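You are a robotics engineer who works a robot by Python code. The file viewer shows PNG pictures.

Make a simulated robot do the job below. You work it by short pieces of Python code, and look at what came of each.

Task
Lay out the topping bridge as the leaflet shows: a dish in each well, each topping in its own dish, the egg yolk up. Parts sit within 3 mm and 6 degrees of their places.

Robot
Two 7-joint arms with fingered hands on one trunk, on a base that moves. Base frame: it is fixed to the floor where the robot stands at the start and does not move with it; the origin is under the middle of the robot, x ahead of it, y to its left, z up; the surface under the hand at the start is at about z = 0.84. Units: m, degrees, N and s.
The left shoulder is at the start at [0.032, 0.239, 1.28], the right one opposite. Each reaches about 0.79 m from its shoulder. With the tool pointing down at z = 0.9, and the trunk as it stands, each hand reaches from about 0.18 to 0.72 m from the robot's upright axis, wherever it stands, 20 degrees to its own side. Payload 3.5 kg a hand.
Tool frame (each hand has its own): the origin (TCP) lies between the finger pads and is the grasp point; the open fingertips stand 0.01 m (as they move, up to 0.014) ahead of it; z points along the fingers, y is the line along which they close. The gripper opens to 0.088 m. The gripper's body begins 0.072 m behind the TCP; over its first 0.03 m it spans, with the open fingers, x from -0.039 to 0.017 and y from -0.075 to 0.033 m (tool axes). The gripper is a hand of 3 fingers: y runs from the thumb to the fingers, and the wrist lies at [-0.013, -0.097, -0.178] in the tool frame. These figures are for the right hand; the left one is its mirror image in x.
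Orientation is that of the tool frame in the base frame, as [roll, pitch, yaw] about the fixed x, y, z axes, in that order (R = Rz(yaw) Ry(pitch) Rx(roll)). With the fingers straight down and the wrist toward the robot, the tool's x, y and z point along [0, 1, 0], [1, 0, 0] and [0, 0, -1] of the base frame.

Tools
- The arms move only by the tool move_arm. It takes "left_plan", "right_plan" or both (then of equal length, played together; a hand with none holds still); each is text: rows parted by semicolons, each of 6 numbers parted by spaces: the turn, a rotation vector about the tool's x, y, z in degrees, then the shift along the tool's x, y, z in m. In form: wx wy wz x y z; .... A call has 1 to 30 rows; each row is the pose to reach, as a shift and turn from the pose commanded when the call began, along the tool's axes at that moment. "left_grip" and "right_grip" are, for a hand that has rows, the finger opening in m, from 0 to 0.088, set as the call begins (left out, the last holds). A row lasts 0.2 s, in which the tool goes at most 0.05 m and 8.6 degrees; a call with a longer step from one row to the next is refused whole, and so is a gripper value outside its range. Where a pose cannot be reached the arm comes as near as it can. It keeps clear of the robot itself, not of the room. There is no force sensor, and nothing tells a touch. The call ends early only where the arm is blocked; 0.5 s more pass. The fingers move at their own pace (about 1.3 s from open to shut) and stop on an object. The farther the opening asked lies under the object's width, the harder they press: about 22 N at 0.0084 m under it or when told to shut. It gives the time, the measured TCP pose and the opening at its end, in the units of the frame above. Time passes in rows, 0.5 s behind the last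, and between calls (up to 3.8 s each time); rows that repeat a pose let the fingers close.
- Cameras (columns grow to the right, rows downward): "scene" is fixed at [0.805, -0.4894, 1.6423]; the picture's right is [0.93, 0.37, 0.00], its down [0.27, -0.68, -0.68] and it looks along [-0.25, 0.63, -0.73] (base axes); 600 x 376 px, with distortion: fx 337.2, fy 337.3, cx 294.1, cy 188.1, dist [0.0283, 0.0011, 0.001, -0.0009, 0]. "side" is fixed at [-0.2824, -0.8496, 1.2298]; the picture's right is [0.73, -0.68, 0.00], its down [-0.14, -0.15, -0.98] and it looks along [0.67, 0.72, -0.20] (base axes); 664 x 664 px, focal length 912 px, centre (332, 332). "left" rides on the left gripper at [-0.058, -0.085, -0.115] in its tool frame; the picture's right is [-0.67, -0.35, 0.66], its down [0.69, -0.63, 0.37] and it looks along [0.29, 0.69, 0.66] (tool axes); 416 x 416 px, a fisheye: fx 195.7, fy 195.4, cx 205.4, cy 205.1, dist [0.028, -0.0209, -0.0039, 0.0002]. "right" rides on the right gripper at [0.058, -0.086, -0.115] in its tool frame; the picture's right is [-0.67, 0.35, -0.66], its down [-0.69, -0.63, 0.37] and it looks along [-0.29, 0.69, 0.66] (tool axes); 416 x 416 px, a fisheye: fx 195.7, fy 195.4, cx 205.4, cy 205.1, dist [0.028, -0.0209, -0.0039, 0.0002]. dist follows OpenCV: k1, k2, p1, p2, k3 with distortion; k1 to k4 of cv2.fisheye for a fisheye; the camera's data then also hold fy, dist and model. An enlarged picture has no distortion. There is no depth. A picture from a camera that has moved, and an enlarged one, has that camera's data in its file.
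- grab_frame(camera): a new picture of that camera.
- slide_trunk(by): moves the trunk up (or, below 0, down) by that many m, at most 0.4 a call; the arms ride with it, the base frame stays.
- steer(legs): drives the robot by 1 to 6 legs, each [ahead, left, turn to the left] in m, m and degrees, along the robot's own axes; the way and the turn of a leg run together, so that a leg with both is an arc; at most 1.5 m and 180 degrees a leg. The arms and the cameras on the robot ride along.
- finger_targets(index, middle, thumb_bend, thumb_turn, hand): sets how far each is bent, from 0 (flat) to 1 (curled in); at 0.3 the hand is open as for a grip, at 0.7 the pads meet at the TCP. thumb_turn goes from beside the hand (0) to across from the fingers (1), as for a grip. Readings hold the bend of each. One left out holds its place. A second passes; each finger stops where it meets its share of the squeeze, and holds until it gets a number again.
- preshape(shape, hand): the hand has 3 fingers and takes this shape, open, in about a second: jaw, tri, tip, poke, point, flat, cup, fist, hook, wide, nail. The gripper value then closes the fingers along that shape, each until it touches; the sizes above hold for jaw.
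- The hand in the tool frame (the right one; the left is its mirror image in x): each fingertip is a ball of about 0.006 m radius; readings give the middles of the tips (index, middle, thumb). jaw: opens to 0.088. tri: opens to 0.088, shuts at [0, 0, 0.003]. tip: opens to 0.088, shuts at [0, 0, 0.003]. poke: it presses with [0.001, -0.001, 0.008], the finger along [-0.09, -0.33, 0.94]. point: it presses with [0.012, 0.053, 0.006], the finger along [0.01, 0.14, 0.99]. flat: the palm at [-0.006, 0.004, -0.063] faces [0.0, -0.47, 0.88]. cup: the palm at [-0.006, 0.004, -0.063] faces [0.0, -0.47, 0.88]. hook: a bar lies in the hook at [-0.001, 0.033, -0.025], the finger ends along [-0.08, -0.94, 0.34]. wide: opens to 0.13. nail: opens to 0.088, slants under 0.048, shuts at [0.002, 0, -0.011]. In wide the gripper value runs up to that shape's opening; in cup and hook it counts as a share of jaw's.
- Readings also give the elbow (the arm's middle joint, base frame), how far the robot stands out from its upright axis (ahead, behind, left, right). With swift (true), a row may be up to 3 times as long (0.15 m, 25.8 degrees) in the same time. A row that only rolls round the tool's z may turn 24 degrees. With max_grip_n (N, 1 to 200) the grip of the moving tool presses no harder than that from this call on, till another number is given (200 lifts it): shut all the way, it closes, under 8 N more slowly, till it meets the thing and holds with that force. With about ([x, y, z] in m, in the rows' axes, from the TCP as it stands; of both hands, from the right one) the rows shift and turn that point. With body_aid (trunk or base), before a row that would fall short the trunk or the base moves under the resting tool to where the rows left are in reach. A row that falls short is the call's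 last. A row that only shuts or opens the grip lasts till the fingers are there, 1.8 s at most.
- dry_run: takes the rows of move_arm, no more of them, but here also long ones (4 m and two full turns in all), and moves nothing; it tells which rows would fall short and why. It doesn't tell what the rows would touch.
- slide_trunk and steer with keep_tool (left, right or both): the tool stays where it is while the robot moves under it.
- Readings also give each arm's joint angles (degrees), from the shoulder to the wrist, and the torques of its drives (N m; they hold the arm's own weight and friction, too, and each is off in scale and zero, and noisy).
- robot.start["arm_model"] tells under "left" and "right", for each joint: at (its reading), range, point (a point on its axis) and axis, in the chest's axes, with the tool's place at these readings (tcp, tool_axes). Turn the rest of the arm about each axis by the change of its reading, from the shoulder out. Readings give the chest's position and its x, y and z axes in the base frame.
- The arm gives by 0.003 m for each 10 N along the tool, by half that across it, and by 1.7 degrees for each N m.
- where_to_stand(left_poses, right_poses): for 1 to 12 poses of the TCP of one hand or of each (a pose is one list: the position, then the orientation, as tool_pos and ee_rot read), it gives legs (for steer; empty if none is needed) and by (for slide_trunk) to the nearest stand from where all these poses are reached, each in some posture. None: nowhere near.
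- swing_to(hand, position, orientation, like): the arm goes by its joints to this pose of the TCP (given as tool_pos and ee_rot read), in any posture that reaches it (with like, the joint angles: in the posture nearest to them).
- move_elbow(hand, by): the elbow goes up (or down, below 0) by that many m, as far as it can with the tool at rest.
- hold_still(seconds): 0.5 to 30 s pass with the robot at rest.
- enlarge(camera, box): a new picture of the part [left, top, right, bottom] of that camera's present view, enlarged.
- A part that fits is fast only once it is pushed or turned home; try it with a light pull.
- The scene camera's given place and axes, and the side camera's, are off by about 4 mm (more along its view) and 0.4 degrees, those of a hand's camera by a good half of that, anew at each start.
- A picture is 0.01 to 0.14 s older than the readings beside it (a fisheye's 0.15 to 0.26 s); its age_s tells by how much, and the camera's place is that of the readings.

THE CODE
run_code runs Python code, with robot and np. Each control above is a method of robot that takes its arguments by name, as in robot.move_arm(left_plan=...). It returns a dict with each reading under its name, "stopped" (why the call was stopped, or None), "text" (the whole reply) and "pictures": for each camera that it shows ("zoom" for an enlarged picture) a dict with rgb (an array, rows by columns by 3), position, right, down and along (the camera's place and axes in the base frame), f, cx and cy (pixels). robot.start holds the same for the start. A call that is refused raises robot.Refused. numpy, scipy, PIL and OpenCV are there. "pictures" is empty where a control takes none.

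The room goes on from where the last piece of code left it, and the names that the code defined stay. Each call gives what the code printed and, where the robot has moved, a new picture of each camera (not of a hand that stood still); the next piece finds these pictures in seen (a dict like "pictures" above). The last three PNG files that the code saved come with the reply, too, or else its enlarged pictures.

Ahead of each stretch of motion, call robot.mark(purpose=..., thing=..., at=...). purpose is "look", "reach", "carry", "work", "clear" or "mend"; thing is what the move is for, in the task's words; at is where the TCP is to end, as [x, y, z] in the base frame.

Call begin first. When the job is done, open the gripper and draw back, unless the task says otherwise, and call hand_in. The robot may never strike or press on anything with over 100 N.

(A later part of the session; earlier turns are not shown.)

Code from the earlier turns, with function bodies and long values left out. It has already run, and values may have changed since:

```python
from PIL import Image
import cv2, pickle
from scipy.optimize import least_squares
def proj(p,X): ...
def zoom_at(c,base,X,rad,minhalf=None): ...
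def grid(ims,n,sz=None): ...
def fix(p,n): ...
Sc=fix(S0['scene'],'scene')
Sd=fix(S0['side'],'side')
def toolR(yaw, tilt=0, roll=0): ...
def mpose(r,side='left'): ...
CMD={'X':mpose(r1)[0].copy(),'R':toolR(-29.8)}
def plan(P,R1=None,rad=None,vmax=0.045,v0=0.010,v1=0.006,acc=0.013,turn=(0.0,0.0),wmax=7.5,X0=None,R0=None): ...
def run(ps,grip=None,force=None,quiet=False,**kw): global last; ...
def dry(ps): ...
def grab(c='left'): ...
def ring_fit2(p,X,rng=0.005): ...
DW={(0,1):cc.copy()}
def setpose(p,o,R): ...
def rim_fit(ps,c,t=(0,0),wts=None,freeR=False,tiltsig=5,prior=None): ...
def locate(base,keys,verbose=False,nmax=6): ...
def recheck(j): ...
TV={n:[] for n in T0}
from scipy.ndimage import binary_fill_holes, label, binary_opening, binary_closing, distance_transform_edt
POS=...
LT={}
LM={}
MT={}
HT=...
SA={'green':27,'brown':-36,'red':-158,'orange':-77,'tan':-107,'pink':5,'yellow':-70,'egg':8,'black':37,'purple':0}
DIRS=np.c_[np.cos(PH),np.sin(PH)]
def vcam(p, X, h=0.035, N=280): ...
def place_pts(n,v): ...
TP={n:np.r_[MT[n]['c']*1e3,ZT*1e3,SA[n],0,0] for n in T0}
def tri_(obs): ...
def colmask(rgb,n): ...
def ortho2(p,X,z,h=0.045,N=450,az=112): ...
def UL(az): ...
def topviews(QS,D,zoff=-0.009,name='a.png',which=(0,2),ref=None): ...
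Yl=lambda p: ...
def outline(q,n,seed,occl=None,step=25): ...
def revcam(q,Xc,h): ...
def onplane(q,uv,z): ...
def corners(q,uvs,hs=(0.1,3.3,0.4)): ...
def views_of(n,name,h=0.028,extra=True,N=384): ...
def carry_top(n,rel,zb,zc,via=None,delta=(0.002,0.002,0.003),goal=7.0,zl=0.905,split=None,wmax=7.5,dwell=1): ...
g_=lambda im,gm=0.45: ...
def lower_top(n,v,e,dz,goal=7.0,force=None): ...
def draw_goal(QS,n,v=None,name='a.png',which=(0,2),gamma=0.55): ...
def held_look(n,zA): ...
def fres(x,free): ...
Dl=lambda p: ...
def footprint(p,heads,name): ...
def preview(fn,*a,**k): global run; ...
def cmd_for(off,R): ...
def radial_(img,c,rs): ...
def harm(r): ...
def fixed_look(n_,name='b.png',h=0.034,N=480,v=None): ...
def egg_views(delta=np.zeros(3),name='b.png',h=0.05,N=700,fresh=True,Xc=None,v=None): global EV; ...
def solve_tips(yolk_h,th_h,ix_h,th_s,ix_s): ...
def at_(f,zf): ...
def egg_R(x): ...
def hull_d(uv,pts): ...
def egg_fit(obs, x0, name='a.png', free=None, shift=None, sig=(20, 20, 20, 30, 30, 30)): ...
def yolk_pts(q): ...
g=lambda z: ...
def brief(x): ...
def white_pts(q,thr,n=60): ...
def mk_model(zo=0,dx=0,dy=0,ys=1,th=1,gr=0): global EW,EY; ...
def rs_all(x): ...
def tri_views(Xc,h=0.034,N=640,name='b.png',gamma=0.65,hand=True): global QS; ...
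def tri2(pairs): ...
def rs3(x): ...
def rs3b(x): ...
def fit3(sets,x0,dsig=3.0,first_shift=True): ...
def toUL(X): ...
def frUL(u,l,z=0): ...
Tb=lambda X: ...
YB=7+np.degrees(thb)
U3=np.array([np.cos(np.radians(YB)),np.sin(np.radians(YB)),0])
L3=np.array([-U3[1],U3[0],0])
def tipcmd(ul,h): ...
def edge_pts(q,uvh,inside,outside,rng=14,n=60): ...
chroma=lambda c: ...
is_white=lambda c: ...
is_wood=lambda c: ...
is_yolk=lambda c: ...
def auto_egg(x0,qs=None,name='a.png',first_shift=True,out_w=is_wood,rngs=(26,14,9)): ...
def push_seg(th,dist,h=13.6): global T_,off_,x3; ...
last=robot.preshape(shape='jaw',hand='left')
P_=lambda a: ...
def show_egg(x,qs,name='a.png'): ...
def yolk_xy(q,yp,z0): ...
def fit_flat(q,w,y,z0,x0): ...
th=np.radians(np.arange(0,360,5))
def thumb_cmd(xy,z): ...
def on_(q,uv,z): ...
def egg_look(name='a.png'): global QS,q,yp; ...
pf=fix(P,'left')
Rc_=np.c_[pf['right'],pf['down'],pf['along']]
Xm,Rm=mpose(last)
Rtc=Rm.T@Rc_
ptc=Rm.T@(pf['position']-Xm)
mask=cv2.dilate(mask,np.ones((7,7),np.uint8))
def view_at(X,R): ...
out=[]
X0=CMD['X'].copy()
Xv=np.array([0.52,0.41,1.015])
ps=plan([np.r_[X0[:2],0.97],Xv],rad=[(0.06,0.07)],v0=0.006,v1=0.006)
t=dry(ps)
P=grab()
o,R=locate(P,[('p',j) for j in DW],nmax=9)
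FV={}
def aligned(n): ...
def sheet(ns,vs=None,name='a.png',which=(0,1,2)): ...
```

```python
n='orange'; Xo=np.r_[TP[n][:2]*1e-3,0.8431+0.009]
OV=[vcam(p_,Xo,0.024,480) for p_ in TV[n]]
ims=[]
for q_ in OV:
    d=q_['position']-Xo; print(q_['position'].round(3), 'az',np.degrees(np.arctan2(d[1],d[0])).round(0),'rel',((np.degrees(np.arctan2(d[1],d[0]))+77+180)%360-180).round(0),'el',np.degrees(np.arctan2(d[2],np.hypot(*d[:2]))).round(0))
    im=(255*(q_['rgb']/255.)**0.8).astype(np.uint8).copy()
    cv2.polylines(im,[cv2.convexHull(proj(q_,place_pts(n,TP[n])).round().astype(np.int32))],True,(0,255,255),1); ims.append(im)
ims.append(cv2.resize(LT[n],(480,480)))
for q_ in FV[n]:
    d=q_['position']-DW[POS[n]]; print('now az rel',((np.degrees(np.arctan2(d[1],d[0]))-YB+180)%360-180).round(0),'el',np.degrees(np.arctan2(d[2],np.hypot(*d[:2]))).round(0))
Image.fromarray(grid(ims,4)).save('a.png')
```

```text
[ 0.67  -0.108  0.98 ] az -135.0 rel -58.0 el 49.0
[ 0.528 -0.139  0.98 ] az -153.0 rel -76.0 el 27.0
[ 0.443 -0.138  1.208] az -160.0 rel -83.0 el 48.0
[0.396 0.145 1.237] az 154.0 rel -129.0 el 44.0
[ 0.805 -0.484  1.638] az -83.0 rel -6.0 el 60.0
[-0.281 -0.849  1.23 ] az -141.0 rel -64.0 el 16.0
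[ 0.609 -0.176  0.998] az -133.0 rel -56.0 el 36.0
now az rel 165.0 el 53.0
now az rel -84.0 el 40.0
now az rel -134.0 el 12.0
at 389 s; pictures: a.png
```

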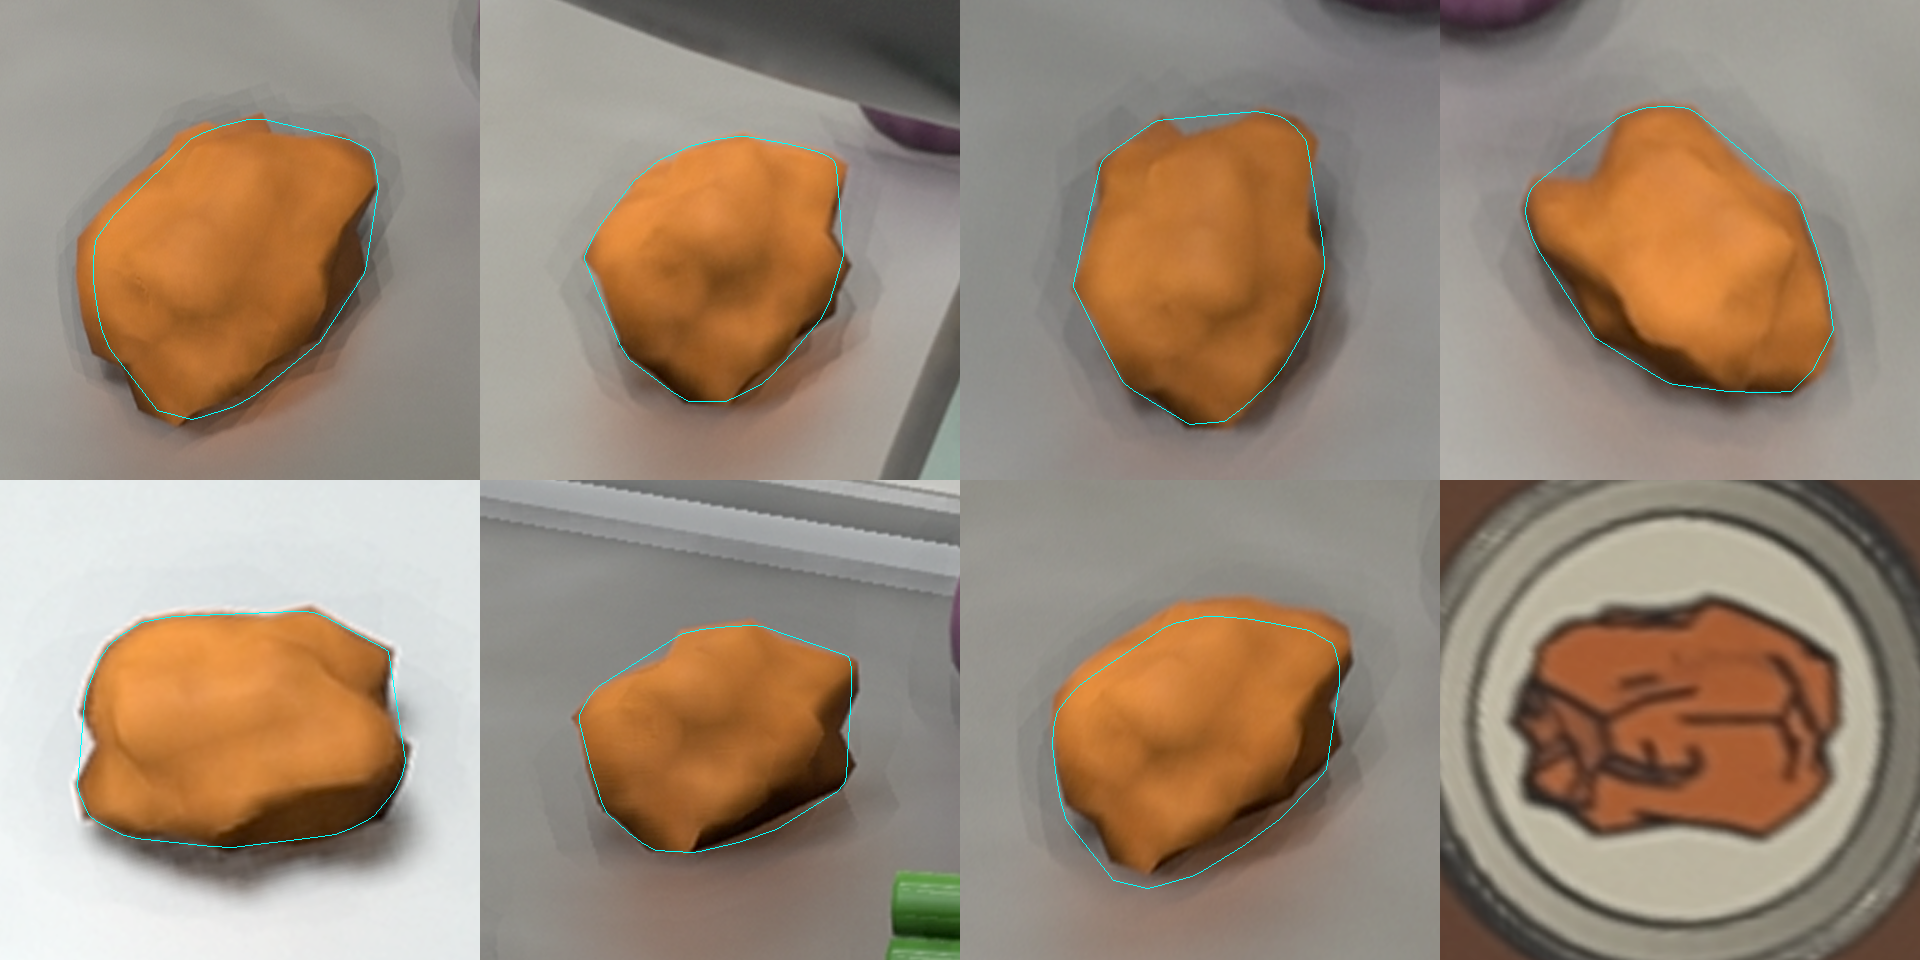

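```python
def sil_pts(q_,n,D,lo=None):
    h=cv2.cvtColor(cv2.GaussianBlur(q_['rgb'],(0,0),1.0),cv2.COLOR_RGB2HSV).astype(int)
    N=h.shape[0]; poly=proj(q_,D+0.0262*np.c_[np.cos(th),np.sin(th),0*th]); top=proj(q_,D+0.02*np.c_[np.cos(th),np.sin(th),0*th]+[0,0,0.008])
    inside=np.zeros((N,N),np.uint8); cv2.fillConvexPoly(inside,cv2.convexHull(np.vstack([poly,top]).astype(np.int32)),1)
    if n=='orange': m=(h[...,1]>140)&(h[...,0]>=8)&(h[...,0]<=22)
    elif n=='yellow': m=(h[...,1]>120)&(h[...,0]>=17)&(h[...,0]<=30)
    else: m=colmask(q_['rgb'],n)
    m=binary_fill_holes(binary_opening(m&(inside>0),iterations=2)); lb,k_=label(m); m=lb==np.argmax(np.bincount(lb.ravel())[1:])+1
    edge=distance_transform_edt(inside)
    yy,xx=np.nonzero(m); pr=np.c_[xx,yy]@DIRS.T; j=pr.argmax(0)
    return pr.max(0)+0.5,np.c_[xx[j],yy[j]],edge,m
def sil_fit(n,qs,v0,tsig=1.0,zsig=0.3,name='a.png',infl=0.0):
    D=DW[POS[n]]; S=[sil_pts(q_,n,D) for q_ in qs]; v=np.array(v0,float); v00=v.copy()
    for it in range(3):
        OK=[]
        for q_,s in zip(qs,S):
            P_=place_pts(n,v); E=P_[(proj(q_,P_)@DIRS.T).argmax(0)]; o_=q_['position']; d=E-o_; s_=(D[2]-o_[2])/d[:,2]
            vis=(E[:,2]>D[2])|(np.linalg.norm((o_+d*s_[:,None]-D)[:,:2],axis=1)<0.0255)
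            OK.append(vis&(s[2][s[1][:,1],s[1][:,0]]>6))
        def res(v):
            P_=place_pts(n,v); out=[]
            for q_,s,ok in zip(qs,S,OK): out+=list(((((proj(q_,P_)@DIRS.T).max(0)-s[0])*q_['mm']-infl)/0.5)[ok])
            return np.r_[out,(v[2]-v00[2])/zsig*3,v[4:]/tsig*3]
        sol_=least_squares(res,v,loss='soft_l1'); v=sol_.x
    ims=[]
    for q_,s,ok in zip(qs,S,OK):
        im=(255*(q_['rgb']/255.)**0.7).astype(np.uint8).copy(); cv2.polylines(im,[cv2.convexHull(proj(q_,place_pts(n,v)).round().astype(np.int32))],True,(0,255,255),1)
        for u in s[1][ok]: cv2.circle(im,(int(u[0]),int(u[1])),2,(255,0,255),-1)
        ims.append(im)
    print(n,'off',(v[:3]-D*1e3).round(1),'yaw-YB',round(v[3]-YB,1),'tilt',v[4:].round(1),'cost',round(sol_.cost,1),[int(o.sum()) for o in OK])
    return v,np.hstack(ims)
D=DW[POS['orange']]; v0=np.r_[D*1e3-[0,0,15.3],YB,0,0]
v1,i1=sil_fit('orange',FV['orange'],v0,tsig=0.3)
v2,i2=sil_fit('orange',FV['orange'],v0,tsig=10,zsig=1.0)
Image.fromarray(np.vstack([i1,i2])).save('a.png')
```

```text
orange off [ -2.    3.3 -16.2] yaw-YB 14.2 tilt [ 0. -0.] cost 65.3 [35, 35, 15]
orange off [ -1.3   3.8 -16.6] yaw-YB 15.0 tilt [ 3.6 -3.7] cost 52.2 [35, 34, 15]
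at 389 s; pictures: a.png
```

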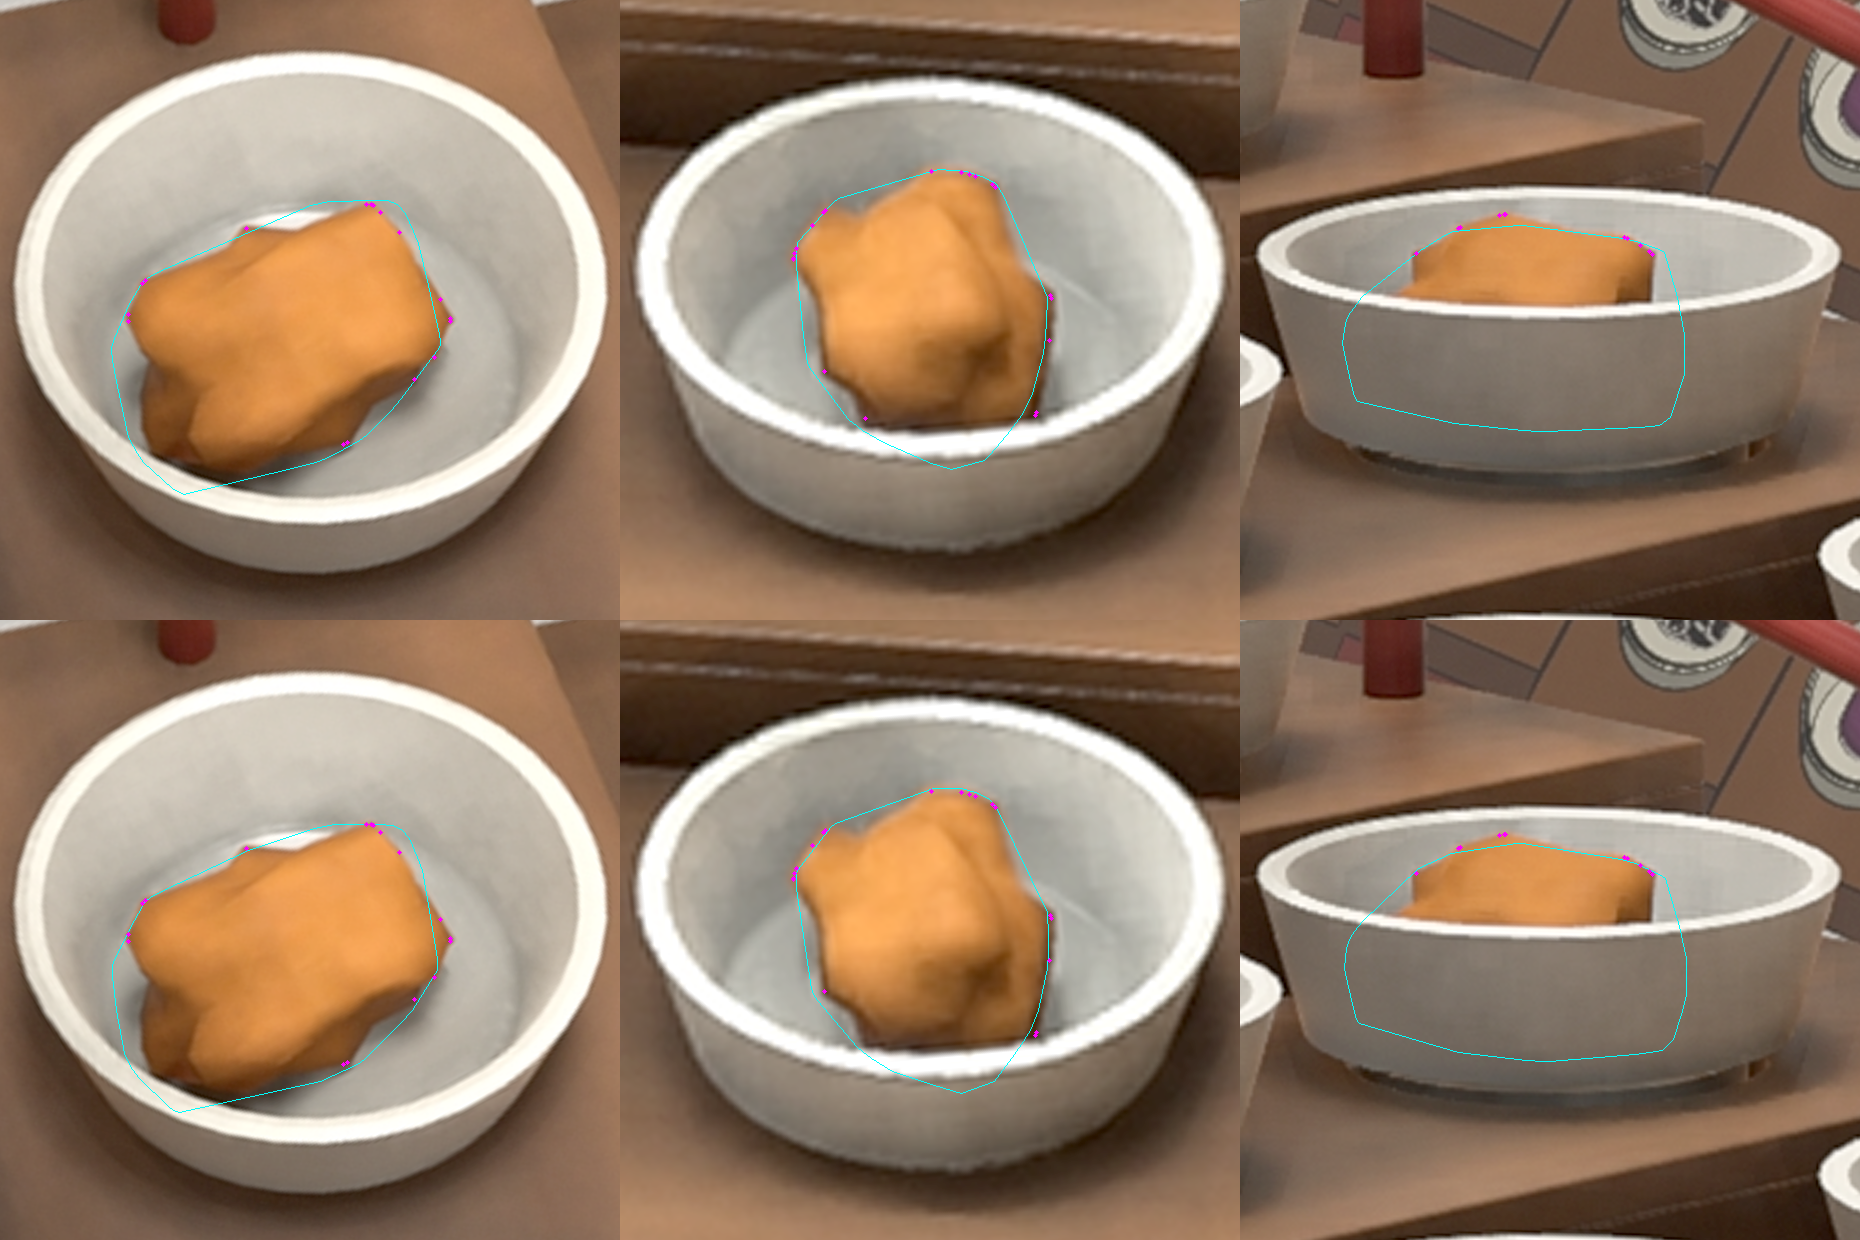

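```python
n='orange'; D=DW[POS[n]]
def gridded(im,step=50):
    im=im.copy()
    for a in range(0,im.shape[0],step):
        for b in range(0,im.shape[1],step):
            cv2.circle(im,(b,a),1,(0,0,255),-1)
    for a in range(0,im.shape[0],100): cv2.putText(im,str(a),(2,a+4),0,0.4,(0,0,255),1); cv2.putText(im,str(a),(a-10,12),0,0.4,(0,0,255),1)
    return im
Xc=D+[-0.001,0.002,-0.007]
V=setpose(zoom_at('left',P,Xc,0.03),FV[n][0]['position'],R)
OQ=[vcam(V,Xc,0.022,800),vcam(fix(zoom_at('scene',Sc,Xc,0.03),'scene'),Xc,0.022,800),vcam(fix(zoom_at('side',Sd,Xc,0.03),'side'),Xc,0.022,800)]
def enh(im):
    f=im.astype(np.float32); b=cv2.GaussianBlur(f,(0,0),25); return np.clip((f-b)*1.3+f,0,255).astype(np.uint8)
Image.fromarray(np.vstack([np.hstack([gridded(enh(OQ[0]['rgb'])),gridded(enh(OQ[1]['rgb']))]),np.hstack([gridded(enh(OQ[2]['rgb'])),gridded(cv2.resize(g_(LT[n],0.7),(800,800),interpolation=cv2.INTER_CUBIC))])])).save('a.png')
print(MT[n]['rl'][[0,90,180,270]], np.nonzero(LM[n][200])[0][[0,-1]], np.nonzero(LM[n][:,200])[0][[0,-1]])
```

```text
[12.3 17.9 11.3 17.2] [ 56 335] [102 289]
at 389 s; pictures: a.png
```

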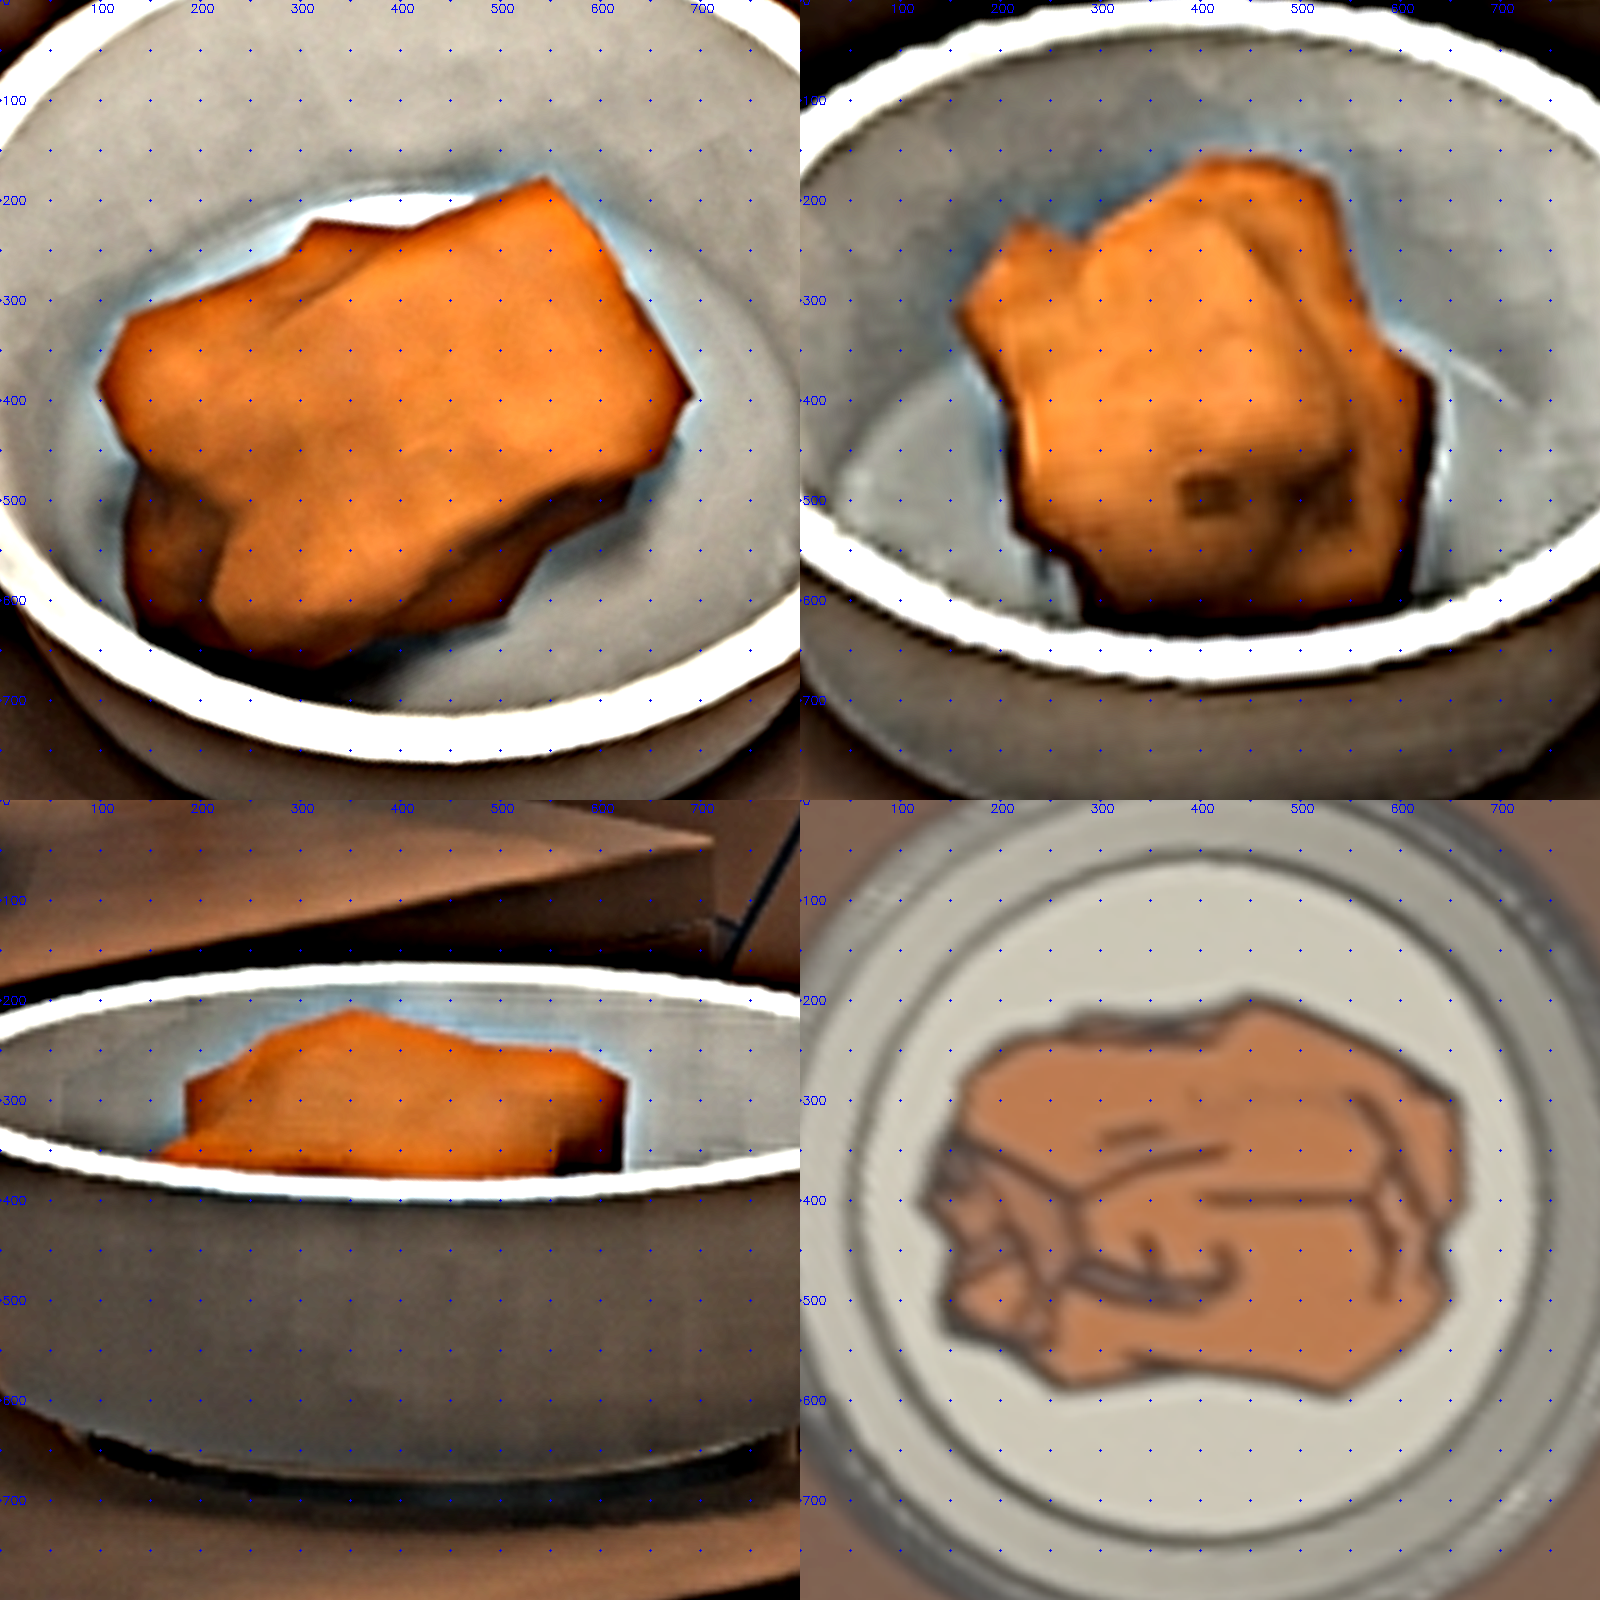

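```python
Hp=dict(A=(548,177),B=(692,395),C=(662,460),D=(98,385),E=(125,320),F=(312,220),G=(320,667),H=(210,600),I=(505,615),J=(125,580),K=(625,508),L=(245,655))
Sp=dict(a=(220,218),b=(155,312),c=(415,152),d=(525,178),e=(632,372),f=(550,462),g=(215,525),h=(415,205),i=(610,590),j=(285,610))
Tp=dict(s1=(355,208),s2=(185,282),s3=(580,252),s4=(627,278),s5=(265,235),s6=(478,242))
def toG(X):
    d=(X-D)*1e3; return np.array([d@np.r_[U3[:2],0],d@np.r_[L3[:2],0],d[2]+15.3])
def pairs(Pa,qa,Pb,qb,tol=0.5):
    for ka,ua in Pa.items():
        for kb,ub in Pb.items():
            X=tri2([(qa,ua),(qb,ub)]); e=np.linalg.norm(proj(qa,X[None])[0]-ua)*qa['mm']*2; g=toG(X)
            if e<tol and -1<g[2]<22 and np.hypot(*g[:2])<24: print(ka,kb,g.round(1),round(e,2))
pairs(Hp,OQ[0],Sp,OQ[1],0.7); print(); pairs(Hp,OQ[0],Tp,OQ[2],0.7); print(); pairs(Sp,OQ[1],Tp,OQ[2],0.7)
Lp=dict(l1=(452,197),l2=(660,300),l3=(665,400),l4=(655,500),l5=(540,597),l6=(270,592),l7=(140,520),l8=(118,400),l9=(165,275),l10=(215,232),l11=(280,213),t1=(275,400),t2=(570,398),t3=(260,470),t4=(425,480))
for k_,u in Lp.items(): print(k_,np.round([(400-u[1])*0.0625,(400-u[0])*0.0625],1))
```

```text
A f [ 8.5 -8.7 13.6] 0.26
C g [ -9.4 -10.5   9.4] 0.59
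C j [ -5.6 -11.6   4.4] 0.05
D e [11.  16.8 -0.8] 0.35
E d [ 4.9 16.1 13.1] 0.04
F e [11.8  4.   9.7] 0.24
G b [-15.3  10.5   6.4] 0.28
H a [-11.9  15.5   9.5] 0.27
I g [-10.9  -1.    0.9] 0.51
K g [-9.9 -8.1  7.1] 0.16
K j [-6.2 -9.1  2. ] 0.69

A s4 [ 6.7 -8.2 15.7] 0.02
F s6 [ 7.6  4.9 15.4] 0.47

a s2 [-11.3   8.1  15.6] 0.07
c s2 [-1.5 18.6 12.4] 0.01
d s1 [ 5.2 11.9 16.6] 0.11
h s1 [-0.2  6.4 18.5] 0.37
l1 [12.7 -3.2]
l2 [  6.2 -16.2]
l3 [  0.  -16.6]
l4 [ -6.2 -15.9]
l5 [-12.3  -8.8]
l6 [-12.    8.1]
l7 [-7.5 16.2]
l8 [ 0.  17.6]
l9 [ 7.8 14.7]
l10 [10.5 11.6]
l11 [11.7  7.5]
t1 [0.  7.8]
t2 [  0.1 -10.6]
t3 [-4.4  8.8]
t4 [-5.  -1.6]
at 389 s; pictures: none, as the robot has not moved
```

```python
sheet(['tan','black','pink'],name='a.png'); sheet(['green','red','purple'],name='b.png')
```

```text
at 389 s; pictures: a.png, b.png
```

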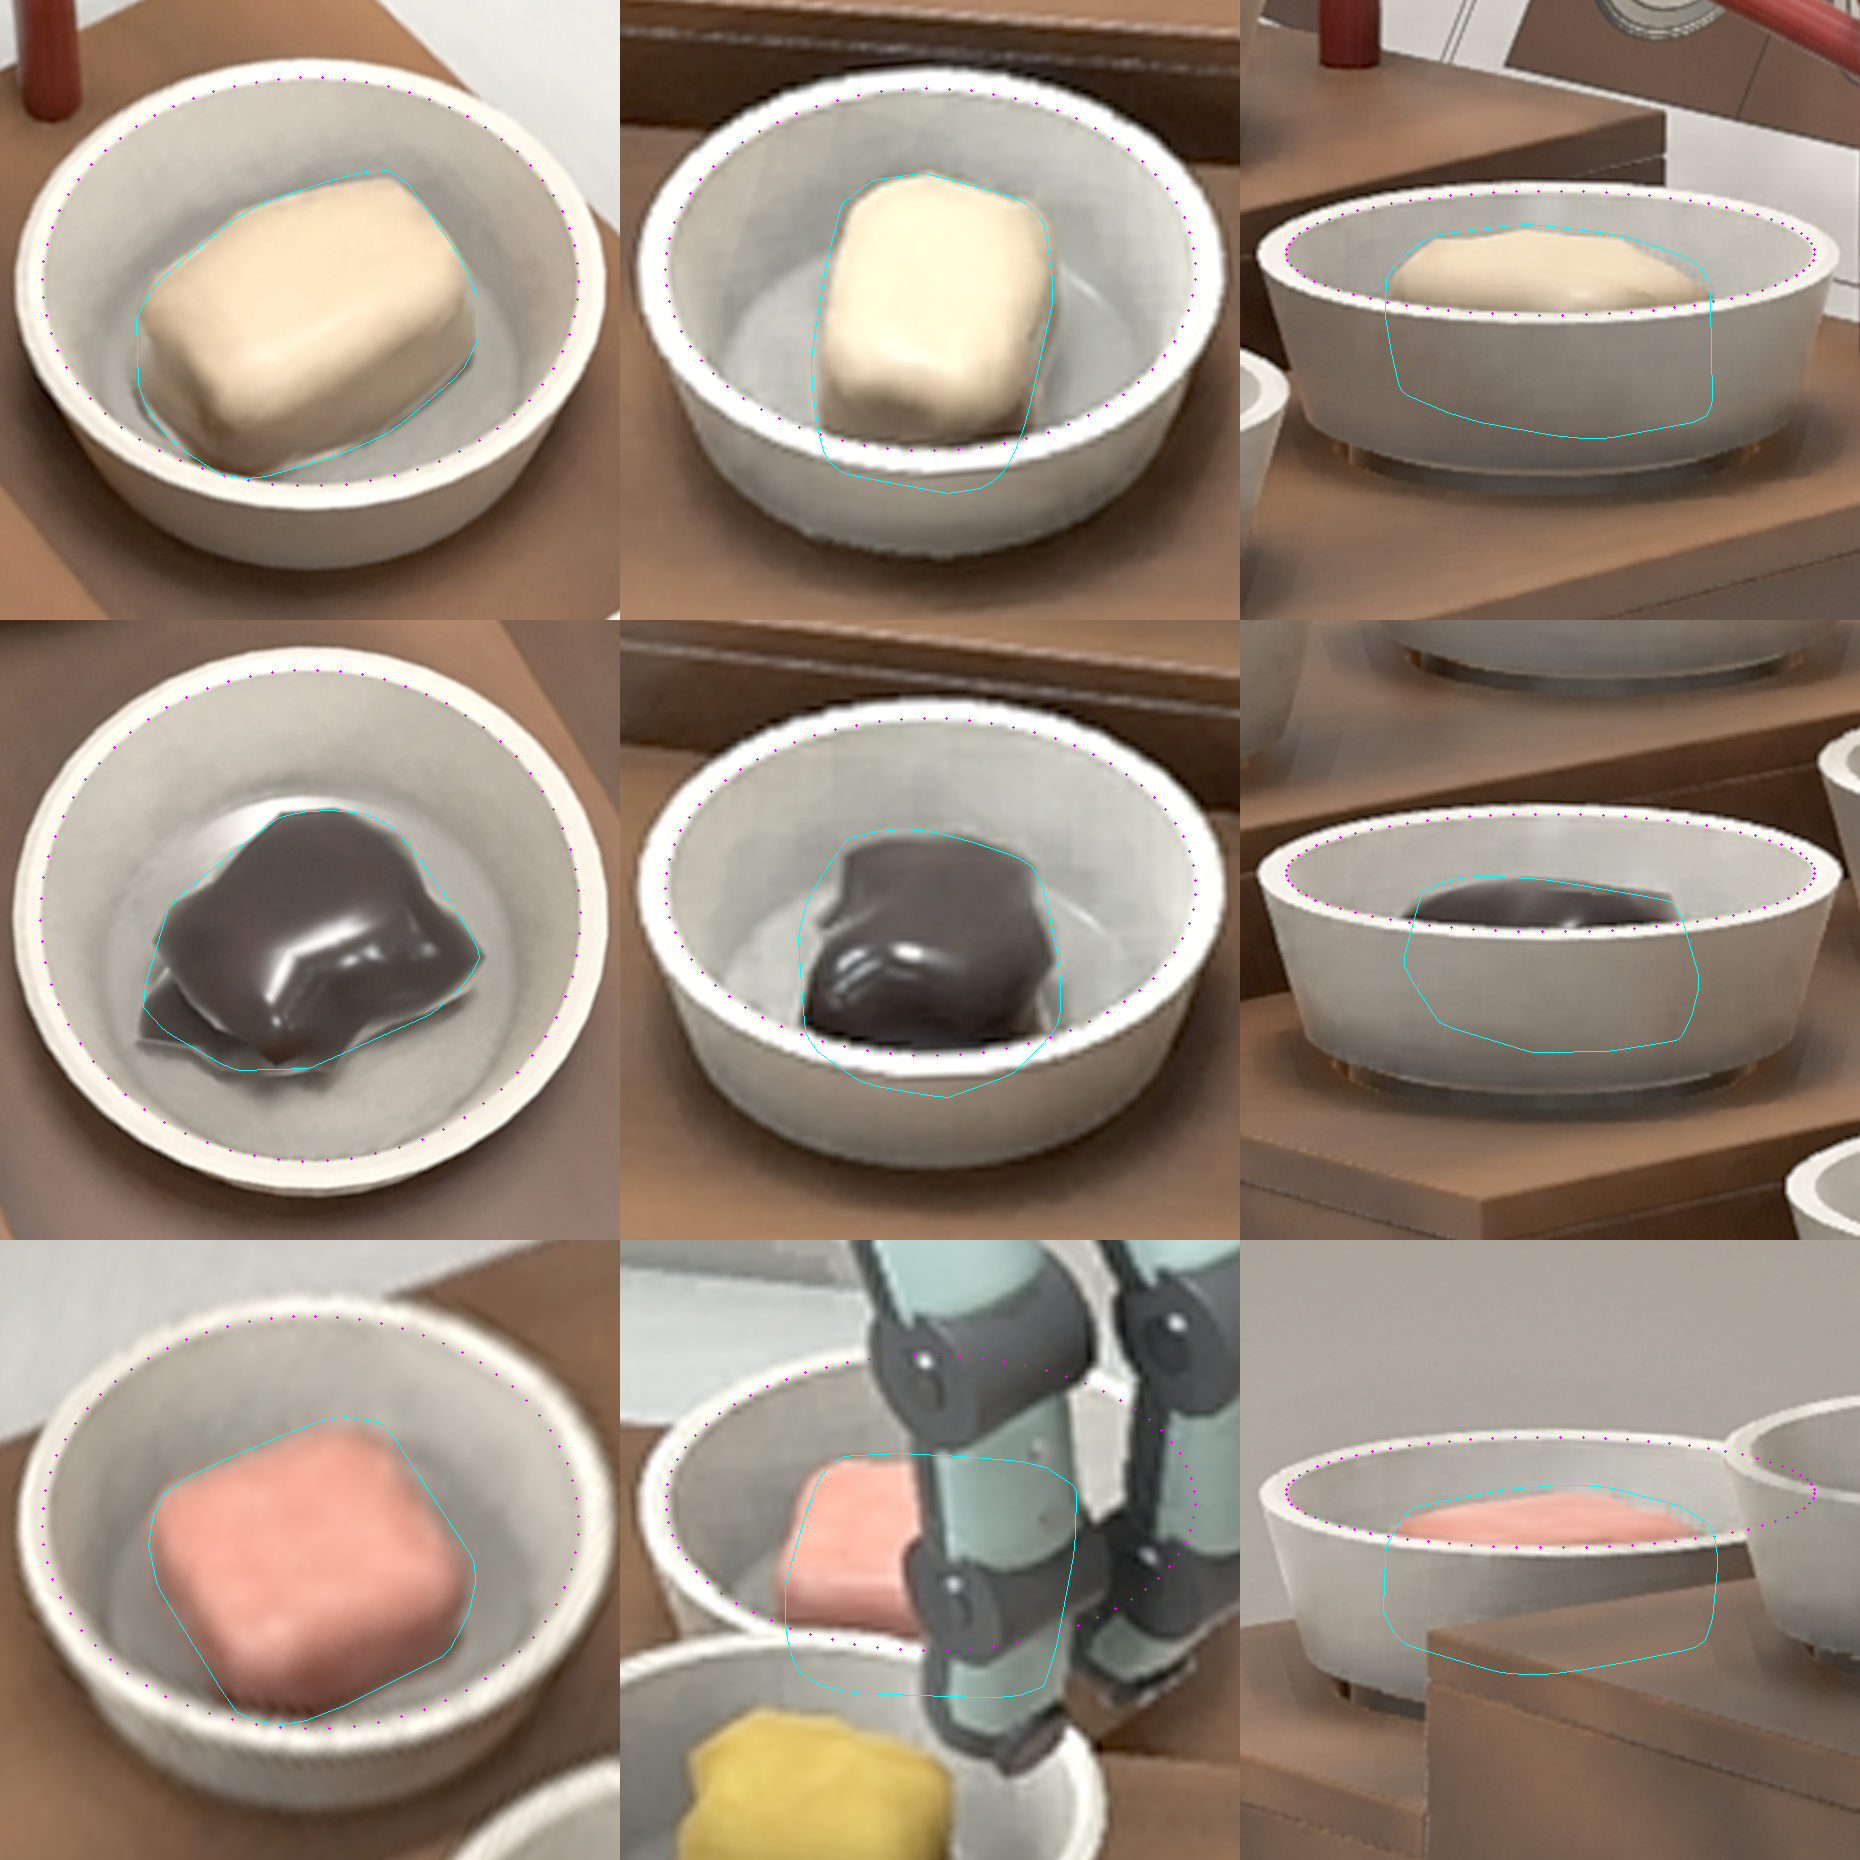

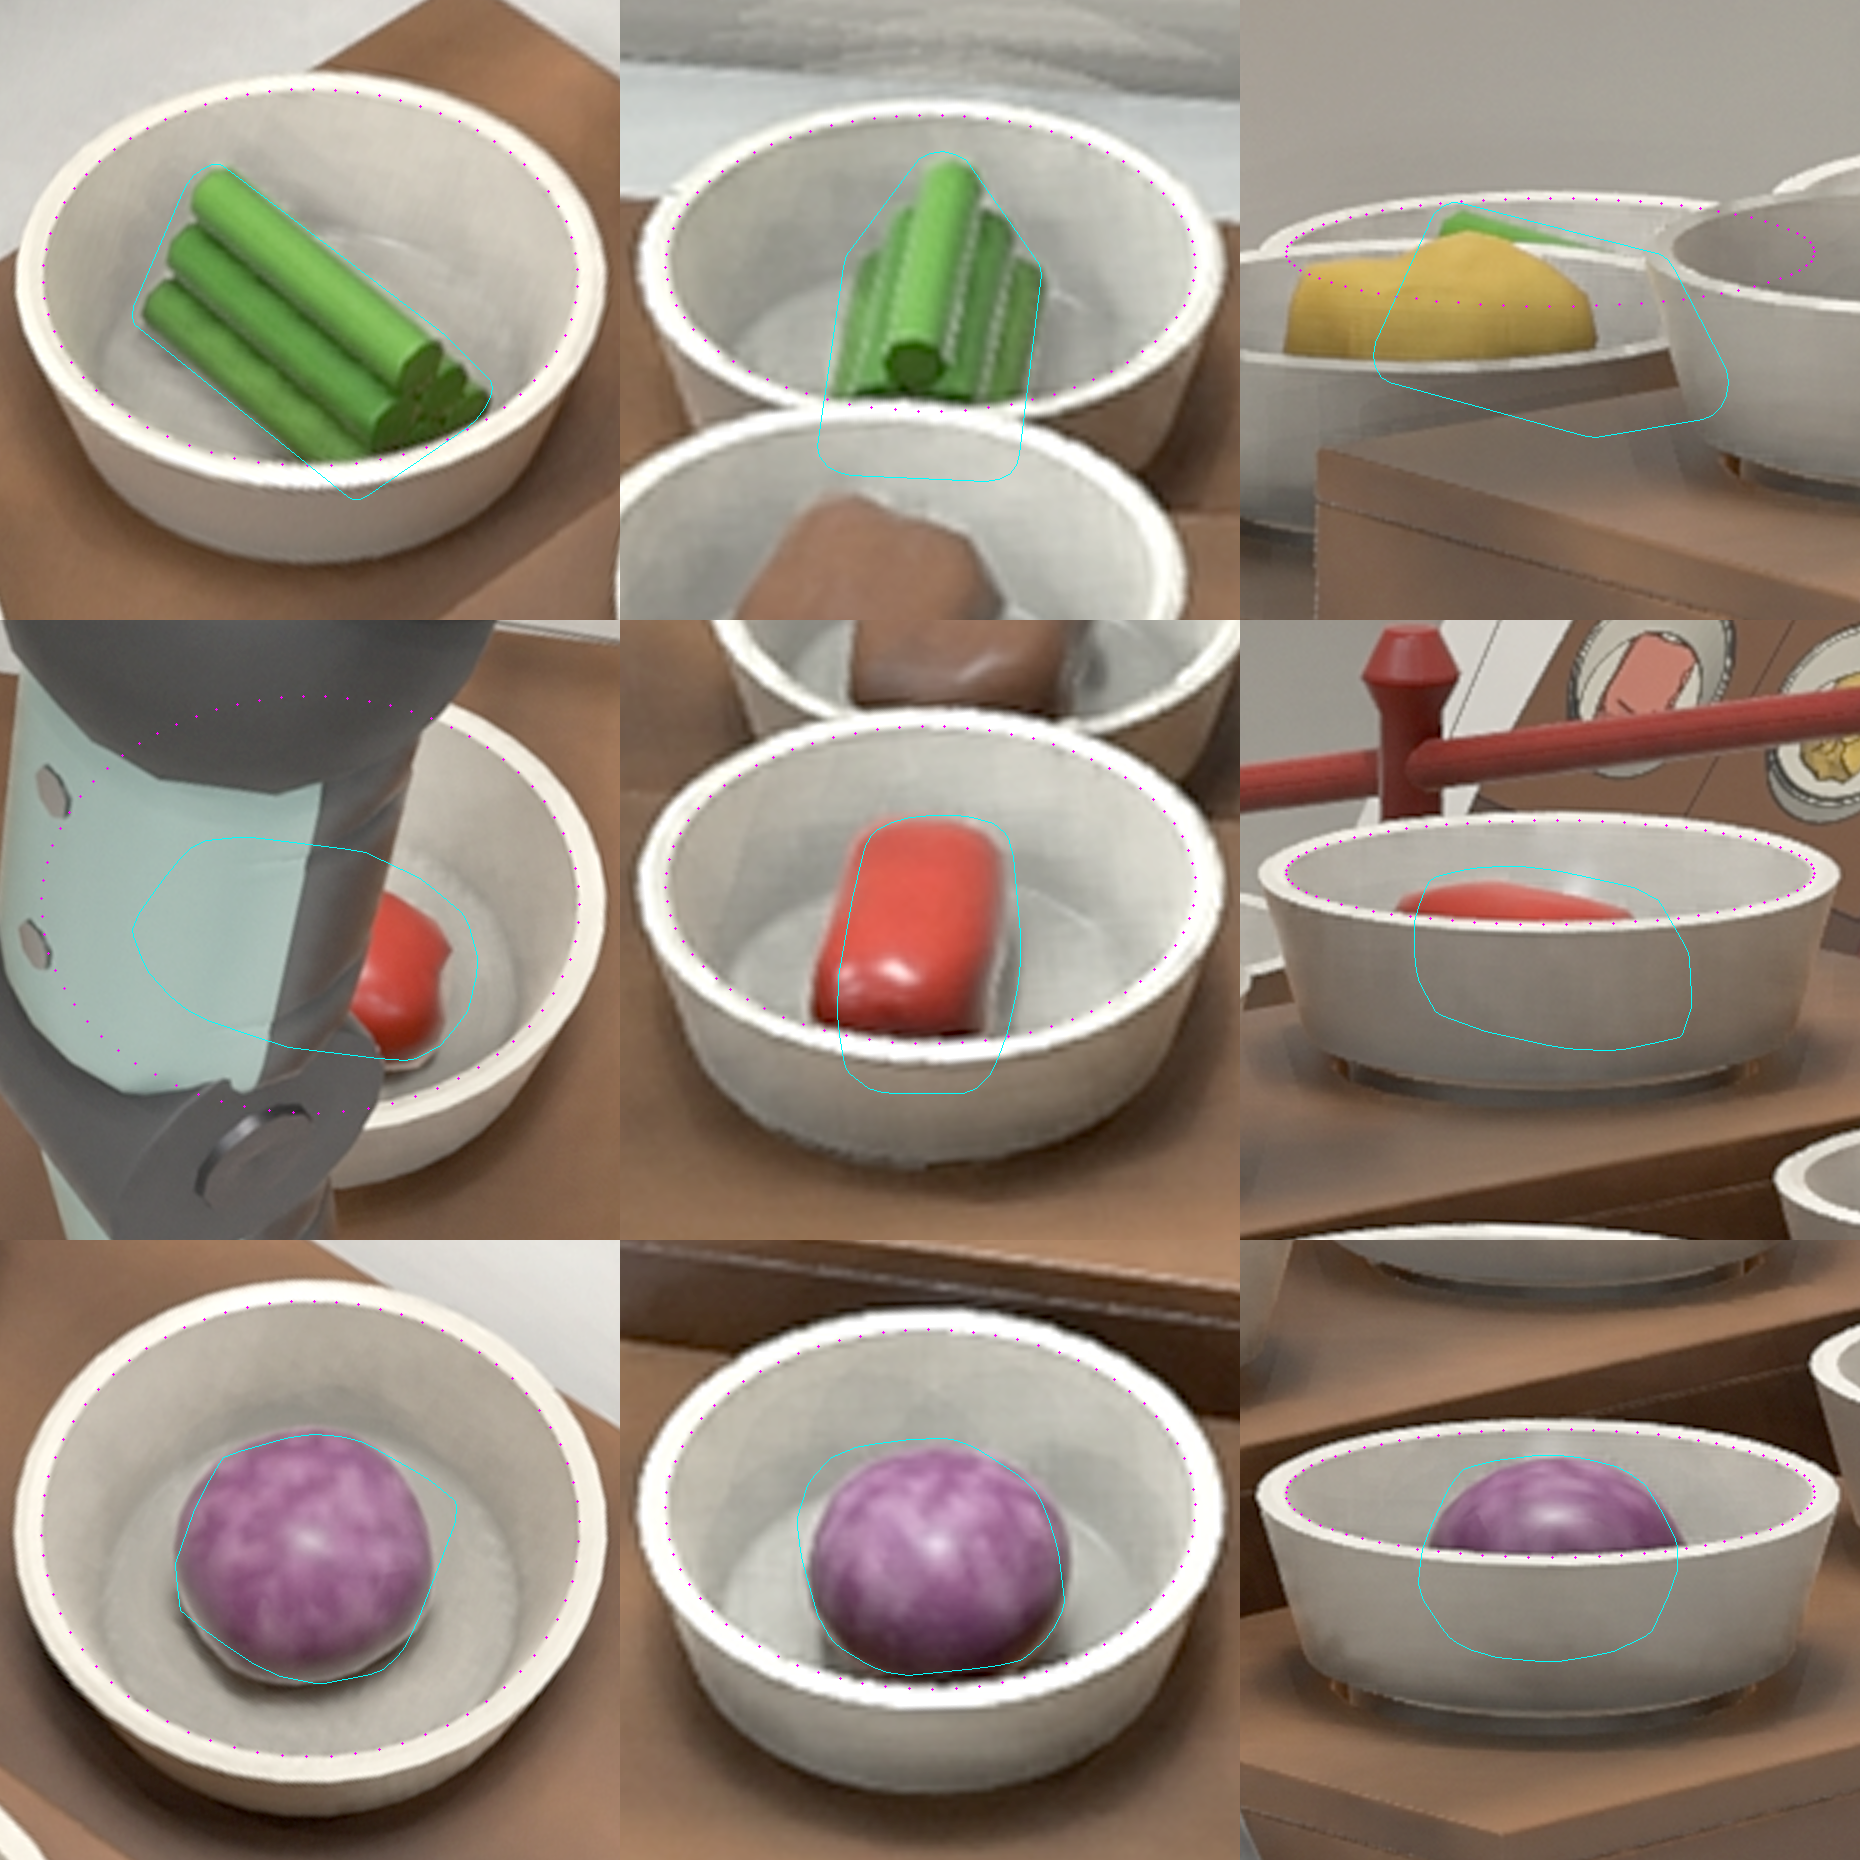

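```python
ims=[]
ns=['pink','tan','brown','yellow','black']
for n in ns: ims.append(cv2.resize(g_(LT[n],0.7),(400,400)))
for n in ns:
    D_=DW[POS[n]]; im=ortho2(FV[n][0],D_,D_[2]-0.0153+HT[n]*0.62,h=0.025,N=400,az=YB).copy()
    c1=max(cv2.findContours(LM[n].astype(np.uint8),cv2.RETR_EXTERNAL,cv2.CHAIN_APPROX_NONE)[0],key=len)
    im=g_(im,0.75).copy(); cv2.polylines(im,[c1],True,(0,255,255),1); ims.append(im)
for n in ns:
    p_=[v for v in TV[n] if abs(v['position'][2]-1.638)<0.01][0]
    im=ortho2(p_,np.r_[TP[n][:2]*1e-3,0],0.8431+HT[n]*0.6,h=0.025,N=400,az=TP[n][3]).copy()
    c1=max(cv2.findContours(LM[n].astype(np.uint8),cv2.RETR_EXTERNAL,cv2.CHAIN_APPROX_NONE)[0],key=len)
    im=g_(im,0.9).copy(); cv2.polylines(im,[c1],True,(0,255,255),1); ims.append(im)
Image.fromarray(grid(ims,5)).save('a.png')
for n in POS: print(n,SA[n],TP[n].round(1),MT[n]['mins'],[round(float(MT[n]['err'][m]),2) for m in MT[n]['mins']],HT[n])
```

```text
green 27 [ 702.6 -106.6  843.1   22.3    0.     0. ] [27, 207] [0.6, 0.6] 0.0178
brown -36 [ 714.8 -179.4  843.1  -36.     0.     0. ] [144, 325] [0.92, 1.16] 0.016
red -158 [ 473.4  -10.9  843.1 -158.     0.     0. ] [202, 23] [0.31, 0.76] 0.0135
orange -77 [747.6 -29.3 843.1 -77.    0.    0. ] [283, 105, 106] [0.59, 0.9, 0.9] 0.017
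tan -107 [ 663.6 -190.9  843.1 -107.     0.     0. ] [253, 74] [0.37, 0.55] 0.0155
pink 5 [550.3  58.2 843.1   5.    0.    0. ] [95, 275, 185, 5] [0.5, 0.54, 0.61, 0.62] 0.0135
yellow 50.0 [773.7 136.4 843.1  50.    0.    0. ] [290, 107, 175, 350] [0.99, 1.16, 1.51, 1.57] 0.021
egg 8 [ 803.  -177.8  843.1    8.     0.     0. ] [189, 8, 279, 95] [0.6, 0.61, 0.63, 0.63] 0.006
black 37 [674.4 -37.  843.1  37.    0.    0. ] [37, 213] [0.76, 1.64] 0.0135
purple 0 [802.3 -32.5 843.1   0.    0.    0. ] [270, 17, 90, 189] [0.53, 0.61, 0.62, 0.67] 0.0185
at 389 s; pictures: a.png
```

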